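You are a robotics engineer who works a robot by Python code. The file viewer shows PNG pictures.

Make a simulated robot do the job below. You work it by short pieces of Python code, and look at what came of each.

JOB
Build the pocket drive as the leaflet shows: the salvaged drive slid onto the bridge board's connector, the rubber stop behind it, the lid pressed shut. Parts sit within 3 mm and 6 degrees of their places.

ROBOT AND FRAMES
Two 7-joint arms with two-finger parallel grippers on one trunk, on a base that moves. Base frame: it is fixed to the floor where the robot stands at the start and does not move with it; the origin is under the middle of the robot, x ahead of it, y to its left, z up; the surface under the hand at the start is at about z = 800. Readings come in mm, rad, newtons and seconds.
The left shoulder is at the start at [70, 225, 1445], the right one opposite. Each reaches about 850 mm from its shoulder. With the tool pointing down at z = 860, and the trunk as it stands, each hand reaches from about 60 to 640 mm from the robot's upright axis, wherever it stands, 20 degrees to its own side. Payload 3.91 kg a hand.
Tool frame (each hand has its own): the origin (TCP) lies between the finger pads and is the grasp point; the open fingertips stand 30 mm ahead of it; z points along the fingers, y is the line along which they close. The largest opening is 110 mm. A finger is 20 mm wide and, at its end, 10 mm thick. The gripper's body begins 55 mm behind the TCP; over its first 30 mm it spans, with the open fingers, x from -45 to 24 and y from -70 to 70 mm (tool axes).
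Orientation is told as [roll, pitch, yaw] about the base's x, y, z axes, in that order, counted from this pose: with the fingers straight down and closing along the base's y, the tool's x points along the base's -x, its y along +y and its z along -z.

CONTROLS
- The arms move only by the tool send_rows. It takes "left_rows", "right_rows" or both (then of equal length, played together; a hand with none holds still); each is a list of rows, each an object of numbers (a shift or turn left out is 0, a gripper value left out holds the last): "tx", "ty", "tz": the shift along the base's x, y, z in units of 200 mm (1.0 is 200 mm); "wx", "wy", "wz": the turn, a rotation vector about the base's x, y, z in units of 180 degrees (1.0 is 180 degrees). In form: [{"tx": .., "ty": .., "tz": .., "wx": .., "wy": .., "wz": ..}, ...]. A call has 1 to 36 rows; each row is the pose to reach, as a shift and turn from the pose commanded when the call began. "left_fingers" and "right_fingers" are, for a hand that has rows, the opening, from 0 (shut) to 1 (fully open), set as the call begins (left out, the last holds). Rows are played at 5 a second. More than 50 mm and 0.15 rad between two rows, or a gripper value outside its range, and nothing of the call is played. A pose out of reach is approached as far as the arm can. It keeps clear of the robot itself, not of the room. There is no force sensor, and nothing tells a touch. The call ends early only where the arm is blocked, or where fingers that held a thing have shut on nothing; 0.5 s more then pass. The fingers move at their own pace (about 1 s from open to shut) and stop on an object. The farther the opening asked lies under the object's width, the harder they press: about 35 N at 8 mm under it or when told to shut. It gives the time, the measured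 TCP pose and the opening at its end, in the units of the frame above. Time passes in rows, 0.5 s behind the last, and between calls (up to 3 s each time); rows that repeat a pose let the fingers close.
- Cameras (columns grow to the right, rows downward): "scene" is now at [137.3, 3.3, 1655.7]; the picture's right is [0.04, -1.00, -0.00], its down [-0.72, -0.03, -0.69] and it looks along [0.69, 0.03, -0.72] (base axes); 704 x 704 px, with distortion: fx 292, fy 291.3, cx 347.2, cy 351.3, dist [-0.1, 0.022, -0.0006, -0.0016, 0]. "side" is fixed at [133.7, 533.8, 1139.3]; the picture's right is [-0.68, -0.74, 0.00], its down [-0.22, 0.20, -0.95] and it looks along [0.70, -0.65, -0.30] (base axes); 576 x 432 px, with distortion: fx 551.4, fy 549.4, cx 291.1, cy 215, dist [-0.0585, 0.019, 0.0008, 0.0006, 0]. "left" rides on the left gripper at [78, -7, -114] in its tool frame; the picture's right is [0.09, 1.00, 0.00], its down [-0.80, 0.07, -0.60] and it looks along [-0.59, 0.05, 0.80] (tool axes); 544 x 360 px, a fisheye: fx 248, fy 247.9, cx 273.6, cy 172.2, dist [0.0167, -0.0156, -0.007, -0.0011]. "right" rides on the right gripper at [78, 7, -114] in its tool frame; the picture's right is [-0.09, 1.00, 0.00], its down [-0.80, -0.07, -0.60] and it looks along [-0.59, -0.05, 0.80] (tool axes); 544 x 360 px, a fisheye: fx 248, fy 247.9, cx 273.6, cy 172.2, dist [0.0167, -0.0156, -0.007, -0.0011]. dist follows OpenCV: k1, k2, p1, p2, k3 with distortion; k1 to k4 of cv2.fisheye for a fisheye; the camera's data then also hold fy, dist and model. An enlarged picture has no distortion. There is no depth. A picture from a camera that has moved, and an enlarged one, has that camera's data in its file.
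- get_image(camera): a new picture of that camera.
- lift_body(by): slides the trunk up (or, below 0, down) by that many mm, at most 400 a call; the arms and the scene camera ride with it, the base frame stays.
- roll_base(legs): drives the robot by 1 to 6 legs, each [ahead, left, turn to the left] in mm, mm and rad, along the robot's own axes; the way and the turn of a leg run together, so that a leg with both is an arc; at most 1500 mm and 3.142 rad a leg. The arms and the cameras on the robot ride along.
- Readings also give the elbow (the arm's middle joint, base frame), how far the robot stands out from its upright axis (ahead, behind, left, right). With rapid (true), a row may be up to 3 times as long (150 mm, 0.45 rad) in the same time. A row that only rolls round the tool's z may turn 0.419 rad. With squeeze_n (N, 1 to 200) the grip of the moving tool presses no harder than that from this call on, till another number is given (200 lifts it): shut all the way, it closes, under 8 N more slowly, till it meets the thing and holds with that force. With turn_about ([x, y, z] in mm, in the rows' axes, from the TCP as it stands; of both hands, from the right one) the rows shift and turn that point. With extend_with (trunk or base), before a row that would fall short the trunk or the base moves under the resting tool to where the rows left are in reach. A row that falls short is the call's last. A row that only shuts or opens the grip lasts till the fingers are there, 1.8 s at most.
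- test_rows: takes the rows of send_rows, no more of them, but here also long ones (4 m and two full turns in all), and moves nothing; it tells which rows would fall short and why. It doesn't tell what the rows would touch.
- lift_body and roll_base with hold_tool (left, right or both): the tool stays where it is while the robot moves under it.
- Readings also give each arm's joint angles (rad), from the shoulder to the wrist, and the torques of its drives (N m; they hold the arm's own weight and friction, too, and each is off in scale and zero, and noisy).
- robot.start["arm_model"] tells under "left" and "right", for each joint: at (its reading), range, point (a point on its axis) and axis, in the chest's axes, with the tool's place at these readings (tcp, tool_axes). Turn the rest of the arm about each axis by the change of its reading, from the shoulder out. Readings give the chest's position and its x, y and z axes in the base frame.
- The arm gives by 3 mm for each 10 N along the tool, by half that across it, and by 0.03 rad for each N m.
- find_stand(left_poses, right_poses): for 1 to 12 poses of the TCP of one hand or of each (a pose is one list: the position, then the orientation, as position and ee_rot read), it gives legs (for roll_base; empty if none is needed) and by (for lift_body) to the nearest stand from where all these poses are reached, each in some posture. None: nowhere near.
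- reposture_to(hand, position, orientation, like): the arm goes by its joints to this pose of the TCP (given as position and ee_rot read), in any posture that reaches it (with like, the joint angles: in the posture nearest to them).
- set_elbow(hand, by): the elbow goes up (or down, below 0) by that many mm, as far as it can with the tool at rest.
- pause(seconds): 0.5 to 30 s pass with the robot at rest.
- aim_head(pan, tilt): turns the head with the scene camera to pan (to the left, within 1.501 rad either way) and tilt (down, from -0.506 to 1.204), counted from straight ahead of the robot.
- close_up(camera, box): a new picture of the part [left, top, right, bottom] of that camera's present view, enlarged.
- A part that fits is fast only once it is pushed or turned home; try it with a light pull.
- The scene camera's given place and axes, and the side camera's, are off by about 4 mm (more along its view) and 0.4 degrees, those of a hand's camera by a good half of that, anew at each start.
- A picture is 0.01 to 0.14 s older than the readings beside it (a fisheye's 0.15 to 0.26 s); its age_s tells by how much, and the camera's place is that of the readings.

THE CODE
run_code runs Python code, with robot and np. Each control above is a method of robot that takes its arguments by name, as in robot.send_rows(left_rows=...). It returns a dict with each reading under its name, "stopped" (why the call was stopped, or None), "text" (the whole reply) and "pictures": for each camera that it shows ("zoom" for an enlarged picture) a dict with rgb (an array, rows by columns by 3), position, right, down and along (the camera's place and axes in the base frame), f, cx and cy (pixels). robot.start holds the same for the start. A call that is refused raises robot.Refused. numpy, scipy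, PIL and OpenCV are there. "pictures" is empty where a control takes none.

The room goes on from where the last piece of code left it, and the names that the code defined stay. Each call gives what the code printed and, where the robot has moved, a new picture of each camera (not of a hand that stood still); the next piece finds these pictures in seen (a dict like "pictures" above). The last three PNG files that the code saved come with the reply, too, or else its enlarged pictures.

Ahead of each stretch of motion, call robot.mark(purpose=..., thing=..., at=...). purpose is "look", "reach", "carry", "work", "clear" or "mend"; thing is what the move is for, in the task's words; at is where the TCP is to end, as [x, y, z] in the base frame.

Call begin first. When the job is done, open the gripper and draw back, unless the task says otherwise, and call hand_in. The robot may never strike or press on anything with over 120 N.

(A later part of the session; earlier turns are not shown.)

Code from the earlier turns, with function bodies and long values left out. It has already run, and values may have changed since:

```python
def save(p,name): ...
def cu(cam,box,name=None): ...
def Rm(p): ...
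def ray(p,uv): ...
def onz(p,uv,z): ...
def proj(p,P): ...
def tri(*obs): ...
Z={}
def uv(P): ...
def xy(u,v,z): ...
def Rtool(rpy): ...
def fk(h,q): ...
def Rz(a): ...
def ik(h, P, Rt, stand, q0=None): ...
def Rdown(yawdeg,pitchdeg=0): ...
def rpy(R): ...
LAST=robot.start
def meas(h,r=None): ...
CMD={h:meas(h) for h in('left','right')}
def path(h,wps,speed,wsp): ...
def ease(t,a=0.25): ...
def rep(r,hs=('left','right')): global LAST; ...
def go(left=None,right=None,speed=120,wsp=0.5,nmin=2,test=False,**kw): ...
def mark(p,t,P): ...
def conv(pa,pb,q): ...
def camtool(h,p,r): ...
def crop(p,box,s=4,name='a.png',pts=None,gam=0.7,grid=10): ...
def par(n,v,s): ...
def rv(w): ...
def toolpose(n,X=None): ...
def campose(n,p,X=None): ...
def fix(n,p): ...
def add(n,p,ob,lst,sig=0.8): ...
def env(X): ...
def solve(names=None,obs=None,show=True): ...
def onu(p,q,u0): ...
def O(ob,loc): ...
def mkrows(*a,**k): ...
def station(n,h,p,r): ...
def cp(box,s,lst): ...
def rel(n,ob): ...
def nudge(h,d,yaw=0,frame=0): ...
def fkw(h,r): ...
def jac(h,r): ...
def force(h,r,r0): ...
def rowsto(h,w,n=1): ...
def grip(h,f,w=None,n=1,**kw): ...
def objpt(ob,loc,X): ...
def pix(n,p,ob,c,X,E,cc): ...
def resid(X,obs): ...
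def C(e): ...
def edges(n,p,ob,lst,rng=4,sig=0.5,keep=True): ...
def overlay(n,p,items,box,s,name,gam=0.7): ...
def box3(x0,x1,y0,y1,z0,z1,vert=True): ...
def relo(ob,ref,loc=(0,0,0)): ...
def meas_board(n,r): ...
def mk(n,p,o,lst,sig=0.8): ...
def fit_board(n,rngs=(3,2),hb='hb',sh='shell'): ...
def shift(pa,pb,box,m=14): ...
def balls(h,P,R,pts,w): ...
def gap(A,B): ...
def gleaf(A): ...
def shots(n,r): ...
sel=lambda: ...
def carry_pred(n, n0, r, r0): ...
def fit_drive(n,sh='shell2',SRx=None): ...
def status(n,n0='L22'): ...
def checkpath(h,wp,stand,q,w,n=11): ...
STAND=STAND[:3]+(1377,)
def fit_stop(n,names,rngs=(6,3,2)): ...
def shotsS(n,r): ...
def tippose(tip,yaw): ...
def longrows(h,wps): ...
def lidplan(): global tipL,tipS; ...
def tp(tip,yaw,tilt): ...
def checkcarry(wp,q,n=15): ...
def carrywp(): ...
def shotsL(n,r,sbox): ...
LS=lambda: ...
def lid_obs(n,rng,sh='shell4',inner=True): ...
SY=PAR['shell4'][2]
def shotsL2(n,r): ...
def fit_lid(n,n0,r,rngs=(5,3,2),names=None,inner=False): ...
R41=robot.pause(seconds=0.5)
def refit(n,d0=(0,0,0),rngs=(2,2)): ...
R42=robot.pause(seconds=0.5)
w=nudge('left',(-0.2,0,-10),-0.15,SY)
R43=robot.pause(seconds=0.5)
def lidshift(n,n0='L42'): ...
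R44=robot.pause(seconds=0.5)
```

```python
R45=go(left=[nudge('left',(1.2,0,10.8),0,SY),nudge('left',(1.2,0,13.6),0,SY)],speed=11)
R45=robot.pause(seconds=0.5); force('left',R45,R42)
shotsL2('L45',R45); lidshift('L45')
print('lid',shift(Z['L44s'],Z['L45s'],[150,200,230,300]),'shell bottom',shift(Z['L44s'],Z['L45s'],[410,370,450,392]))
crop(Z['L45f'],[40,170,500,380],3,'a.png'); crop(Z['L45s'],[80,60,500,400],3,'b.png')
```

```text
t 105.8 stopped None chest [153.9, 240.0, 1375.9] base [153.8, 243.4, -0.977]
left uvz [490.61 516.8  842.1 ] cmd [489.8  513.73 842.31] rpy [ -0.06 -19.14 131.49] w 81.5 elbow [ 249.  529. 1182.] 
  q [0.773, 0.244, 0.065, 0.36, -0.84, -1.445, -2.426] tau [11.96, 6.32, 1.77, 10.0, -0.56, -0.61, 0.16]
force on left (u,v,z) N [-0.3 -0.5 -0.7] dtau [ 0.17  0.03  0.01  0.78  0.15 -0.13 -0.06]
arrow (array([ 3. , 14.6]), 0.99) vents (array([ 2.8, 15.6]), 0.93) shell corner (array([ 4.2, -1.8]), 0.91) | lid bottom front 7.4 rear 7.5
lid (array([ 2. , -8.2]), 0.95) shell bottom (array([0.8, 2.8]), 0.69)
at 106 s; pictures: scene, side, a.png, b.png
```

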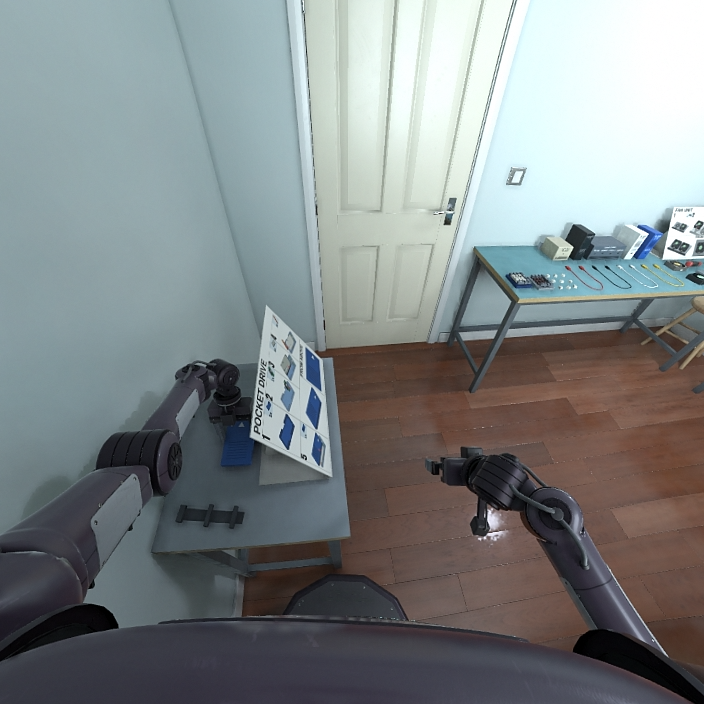

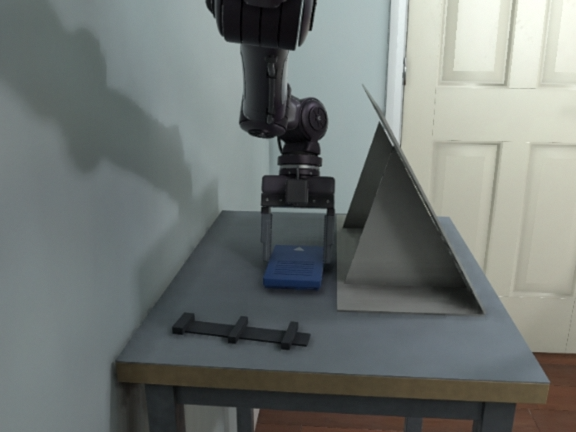

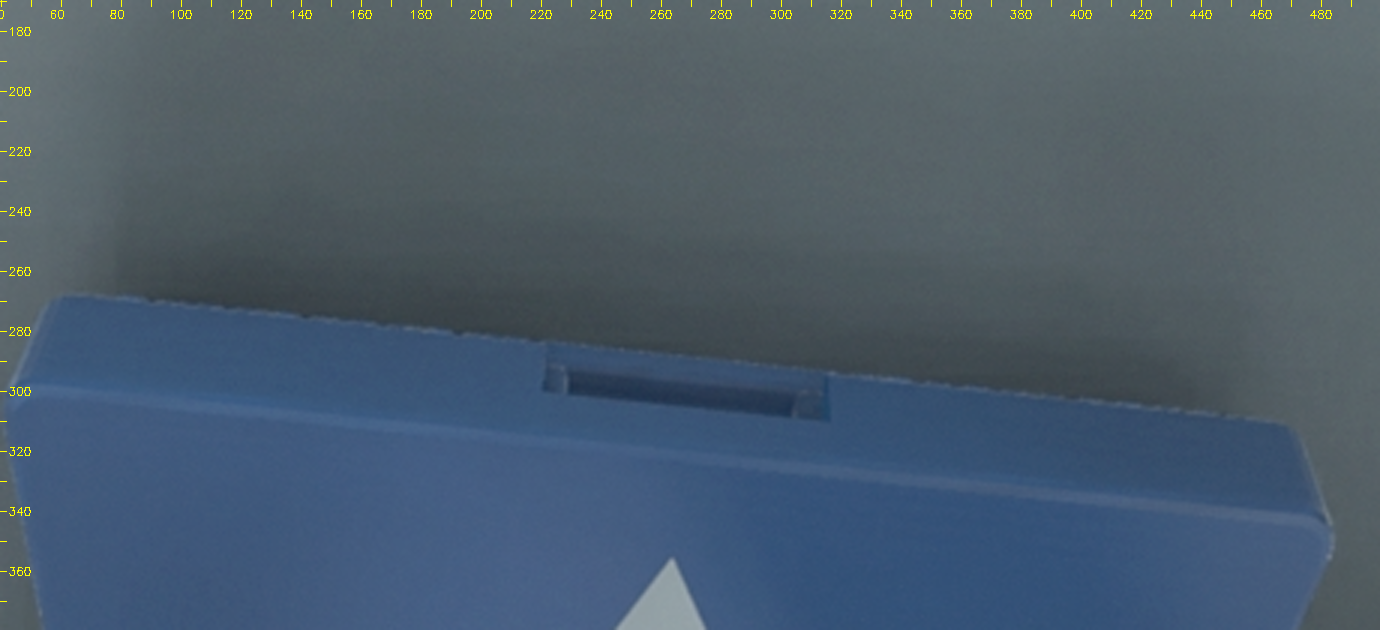

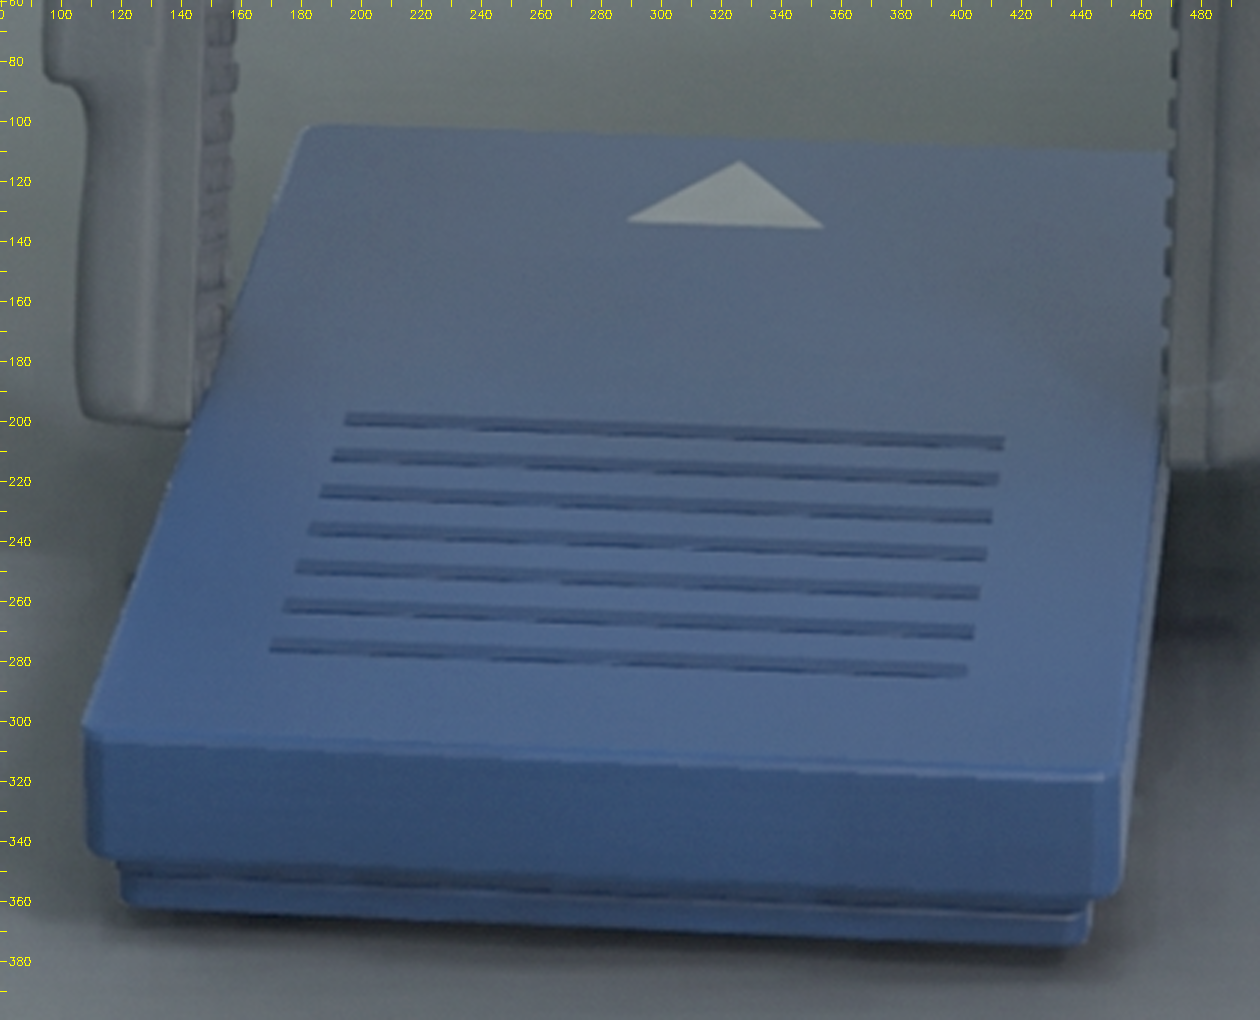

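```python
print(uv(CMD['left'][0]) if isinstance(CMD['left'],(tuple,list)) else CMD['left'])
print({k:v for k,v in LAST.items() if k not in('pictures','text')})
```

```text
[489.8  513.73 842.31]
{'stopped': None, 't': 105.8, 'left_position': [712.4, -16.3, 842.1], 'left_ee_rot': [-0.001, -0.334, 2.295], 'left_gripper_width': 81.5, 'left_joint angles': [0.773, 0.244, 0.065, 0.36, -0.84, -1.445, -2.426], 'left_joint torques': [11.96, 6.32, 1.77, 10.0, -0.56, -0.61, 0.16], 'left_elbow': [559.5, 171.1, 1181.8], 'right_position': [180.6, -219.3, 966.4], 'right_ee_rot': [-0.006, -0.521, -0.983], 'right_gripper_width': 110.0, 'right_joint angles': [-0.435, 0.489, -0.033, 2.192, -0.565, -1.112, 0.948], 'right_joint torques': [4.91, 5.15, 2.67, 10.04, 0.34, 0.4, -0.15], 'right_elbow': [-163.9, 59.0, 1127.6], "left joints allow a turn about the tool's z of": [0.524, -6.283], 'trunk travel left (down, up)': [-872.0, 68.0], 'robot x, y, heading': [153.8, 243.4, -0.977], 'stands out': [666.0, 265.0, 421.0, 437.0], 'chest position': [153.9, 240.0, 1375.9], 'chest axes': [[0.5577, -0.83, -0.0034], [0.83, 0.5577, -0.0002], [0.002, -0.0027, 1.0]], 'head pan, tilt': [0.038, 0.806]}
at 106 s; pictures: none, as the robot has not moved
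```

```python
r0=LAST
w=nudge('left',(0,0,-2.9),0,SY)
mark('carry','pocket drive',w[0])
r=go(left=[w],speed=7)
force('left',r,r0)
P,R=CMD['left']
wp=[(xy(489,514,880),Rdown(131.2,-19)),(xy(450,526,925),Rdown(138,-12)),(xy(390,535,950),Rdown(146,-6))]
checkpath('left',wp,STAND,LAST['left_joint angles'],96)
go(left=wp,test=True)
```

```text
t 107.3 stopped None chest [153.8, 238.8, 1377.0] base [153.8, 243.4, -0.977]
left uvz [490.43 516.01 839.2 ] cmd [489.8  513.73 839.41] rpy [ -0.17 -19.14 131.61] w 81.5 elbow [ 251.  527. 1185.] 
  q [0.785, 0.243, 0.051, 0.332, -0.801, -1.429, -2.459] tau [11.45, 5.98, 1.58, 9.32, -0.24, -0.16, 0.09]
force on left (u,v,z) N [-1.8 -0.2  4. ] dtau [-0.51 -0.34 -0.19 -0.68  0.32  0.45 -0.07]
[490. 514. 839.] [ 0.77  0.24  0.05  0.35 -0.83 -1.44 -2.44] 0.0 leaf (44, 'finger') wall 76 elbow [ 252.  529. 1181.]
[490. 514. 857.] [ 0.75  0.23  0.12  0.43 -0.95 -1.52 -2.34] 0.0 leaf (46, 'finger') wall 70 elbow [ 248.  530. 1176.]
[489. 514. 874.] [ 0.74  0.22  0.19  0.49 -1.06 -1.6  -2.25] 0.0 leaf (44, 'j6') wall 65 elbow [ 245.  529. 1173.]
[487. 515. 888.] [ 0.71  0.2   0.3   0.58 -1.17 -1.69 -2.15] 0.0 leaf (46, 'j6') wall 60 elbow [ 238.  525. 1165.]
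[478. 518. 902.] [ 0.64  0.12  0.49  0.75 -1.29 -1.86 -2.09] 0.0 leaf (49, 'finger') wall 57 elbow [ 222.  507. 1148.]
[465. 522. 914.] [ 0.55  0.01  0.63  0.99 -1.24 -1.98 -2.19] 0.0 leaf (47, 'finger') wall 59 elbow [ 197.  479. 1128.]
[451. 526. 924.] [ 0.44 -0.05  0.61  1.23 -1.04 -1.98 -2.38] 0.0 leaf (48, 'finger') wall 66 elbow [ 167.  465. 1110.]
[438. 529. 933.] [ 0.36 -0.09  0.6   1.37 -0.92 -1.98 -2.47] 0.0 leaf (50, 'finger') wall 69 elbow [ 145.  457. 1101.]
[423. 531. 940.] [ 0.3  -0.12  0.59  1.5  -0.84 -1.98 -2.53] 0.0 leaf (54, 'finger') wall 72 elbow [ 125.  450. 1094.]
[407. 533. 946.] [ 0.24 -0.16  0.6   1.61 -0.81 -1.98 -2.55] 0.0 leaf (55, 'body') wall 74 elbow [ 107.  442. 1089.]
[390. 535. 950.] [ 0.19 -0.2   0.62  1.7  -0.82 -1.97 -2.54] 0.0 leaf (56, 'body') wall 74 elbow [  90.  432. 1086.]
every row is in reach
at 107 s; pictures: scene, side
```

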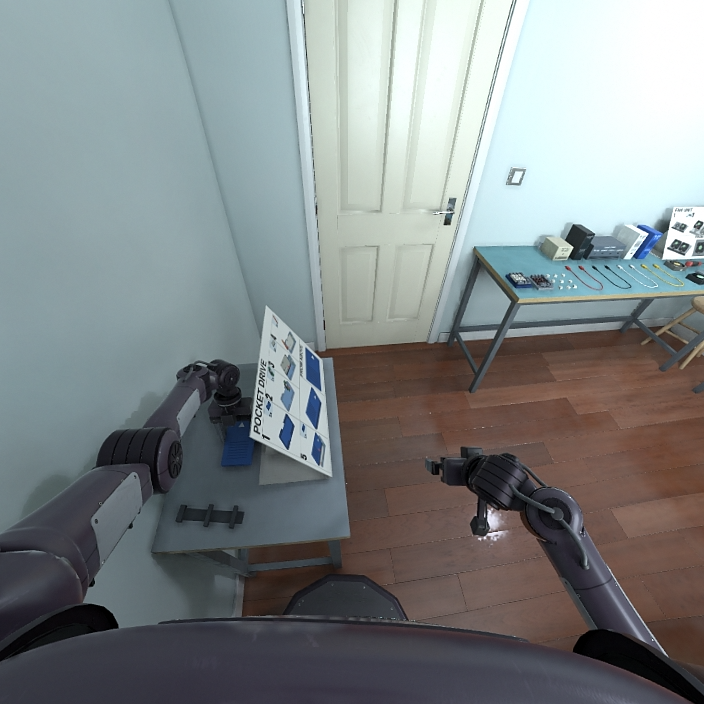

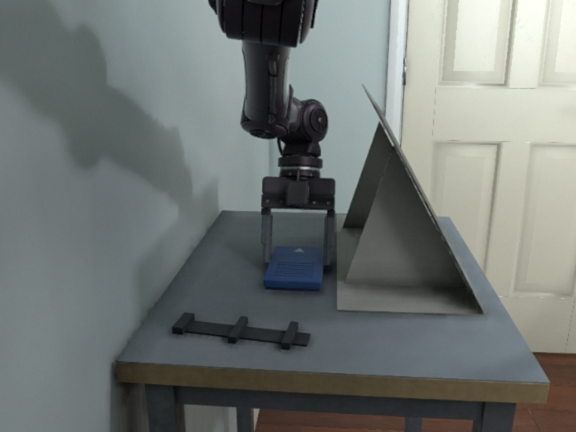

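```python
mark('clear','pocket drive',wp[-1][0])
r=grip('left',0.87,n=1)
if r['left_gripper_width']>92 and not r['stopped']:
    r=go(left=wp,speed=90)
```

```text
t 108.0 stopped None chest [153.4, 240.2, 1377.1] base [153.8, 243.4, -0.977]
left uvz [490.9  516.67 839.2 ] cmd [489.8  513.73 839.41] rpy [ -0.11 -19.31 131.78] w 95.3 elbow [ 248.  530. 1184.] 
  q [0.784, 0.243, 0.051, 0.333, -0.801, -1.429, -2.456] tau [12.2, 5.92, 1.34, 8.82, -0.44, -0.42, 0.05]
t 111.6 stopped None chest [152.3, 241.1, 1376.9] base [153.8, 243.4, -0.977]
left uvz [387.87 537.33 950.2 ] cmd [390. 535. 950.] rpy [  0.    -5.96 146.56] w 95.3 elbow [  81.  435. 1088.] 
  q [0.175, -0.183, 0.606, 1.71, -0.768, -1.96, -2.574] tau [7.29, 3.64, -2.27, 10.32, -0.07, -0.08, 0.14]
at 112 s; pictures: scene, left, side
```

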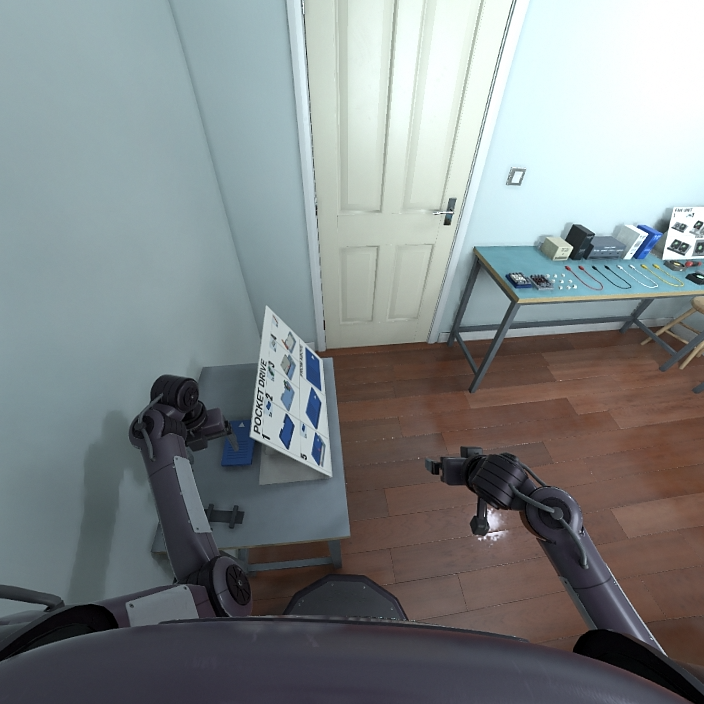

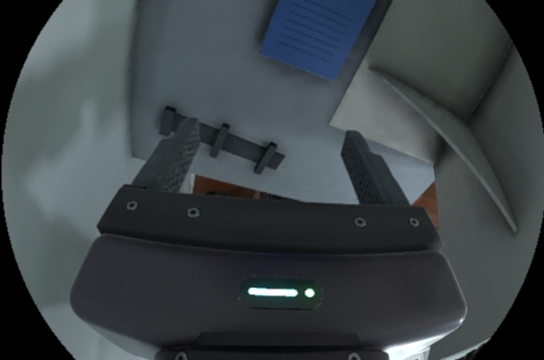

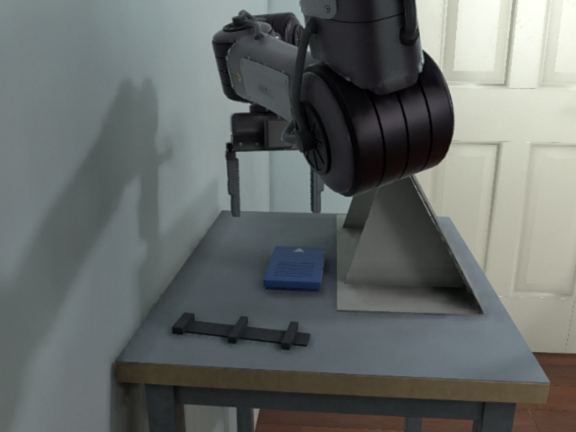

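```python
cu('side',[245,228,341,300],'a.png'); cu('scene',[180,385,297,502],'b.png'); cu('scene',[235,300,415,480],'c.png');
```

```text
at 112 s; pictures: a.png, b.png, c.png
```

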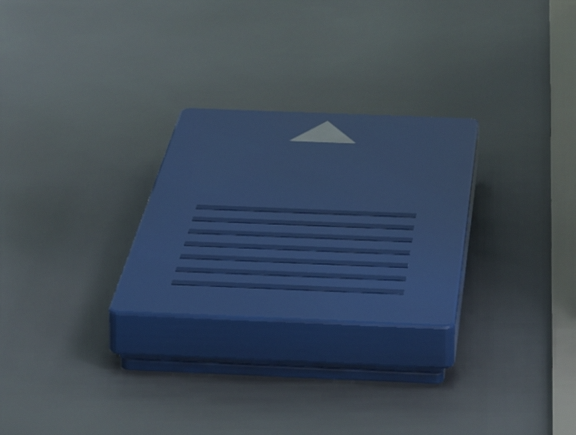

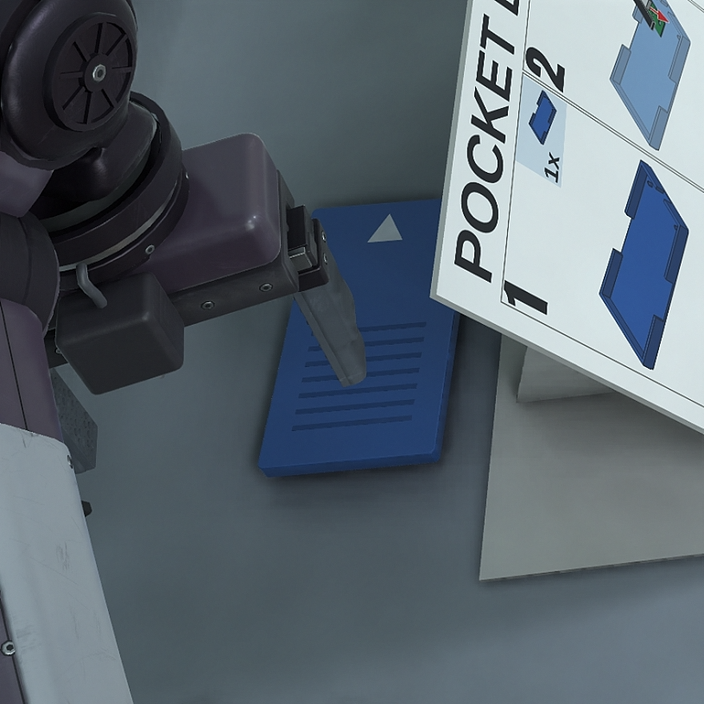

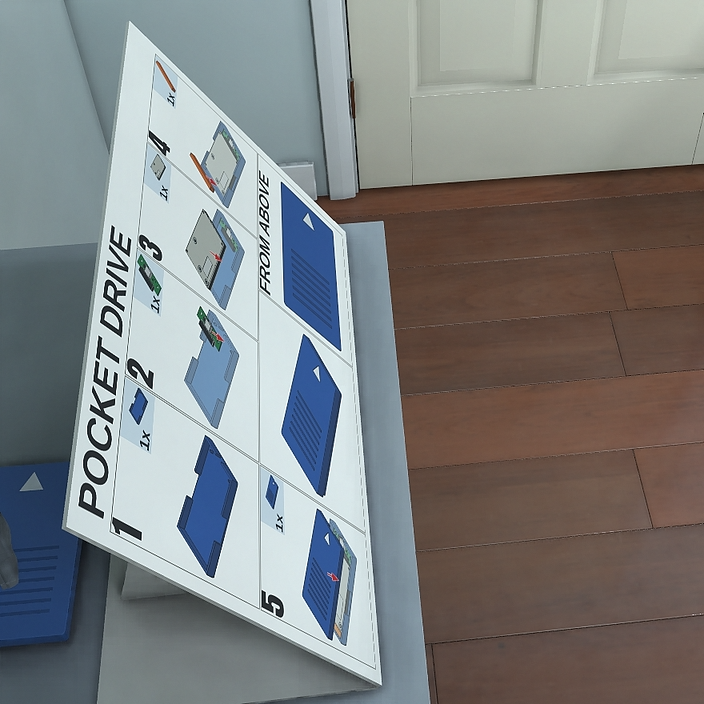

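Request:
hand_in()

```text
Handed in.
```

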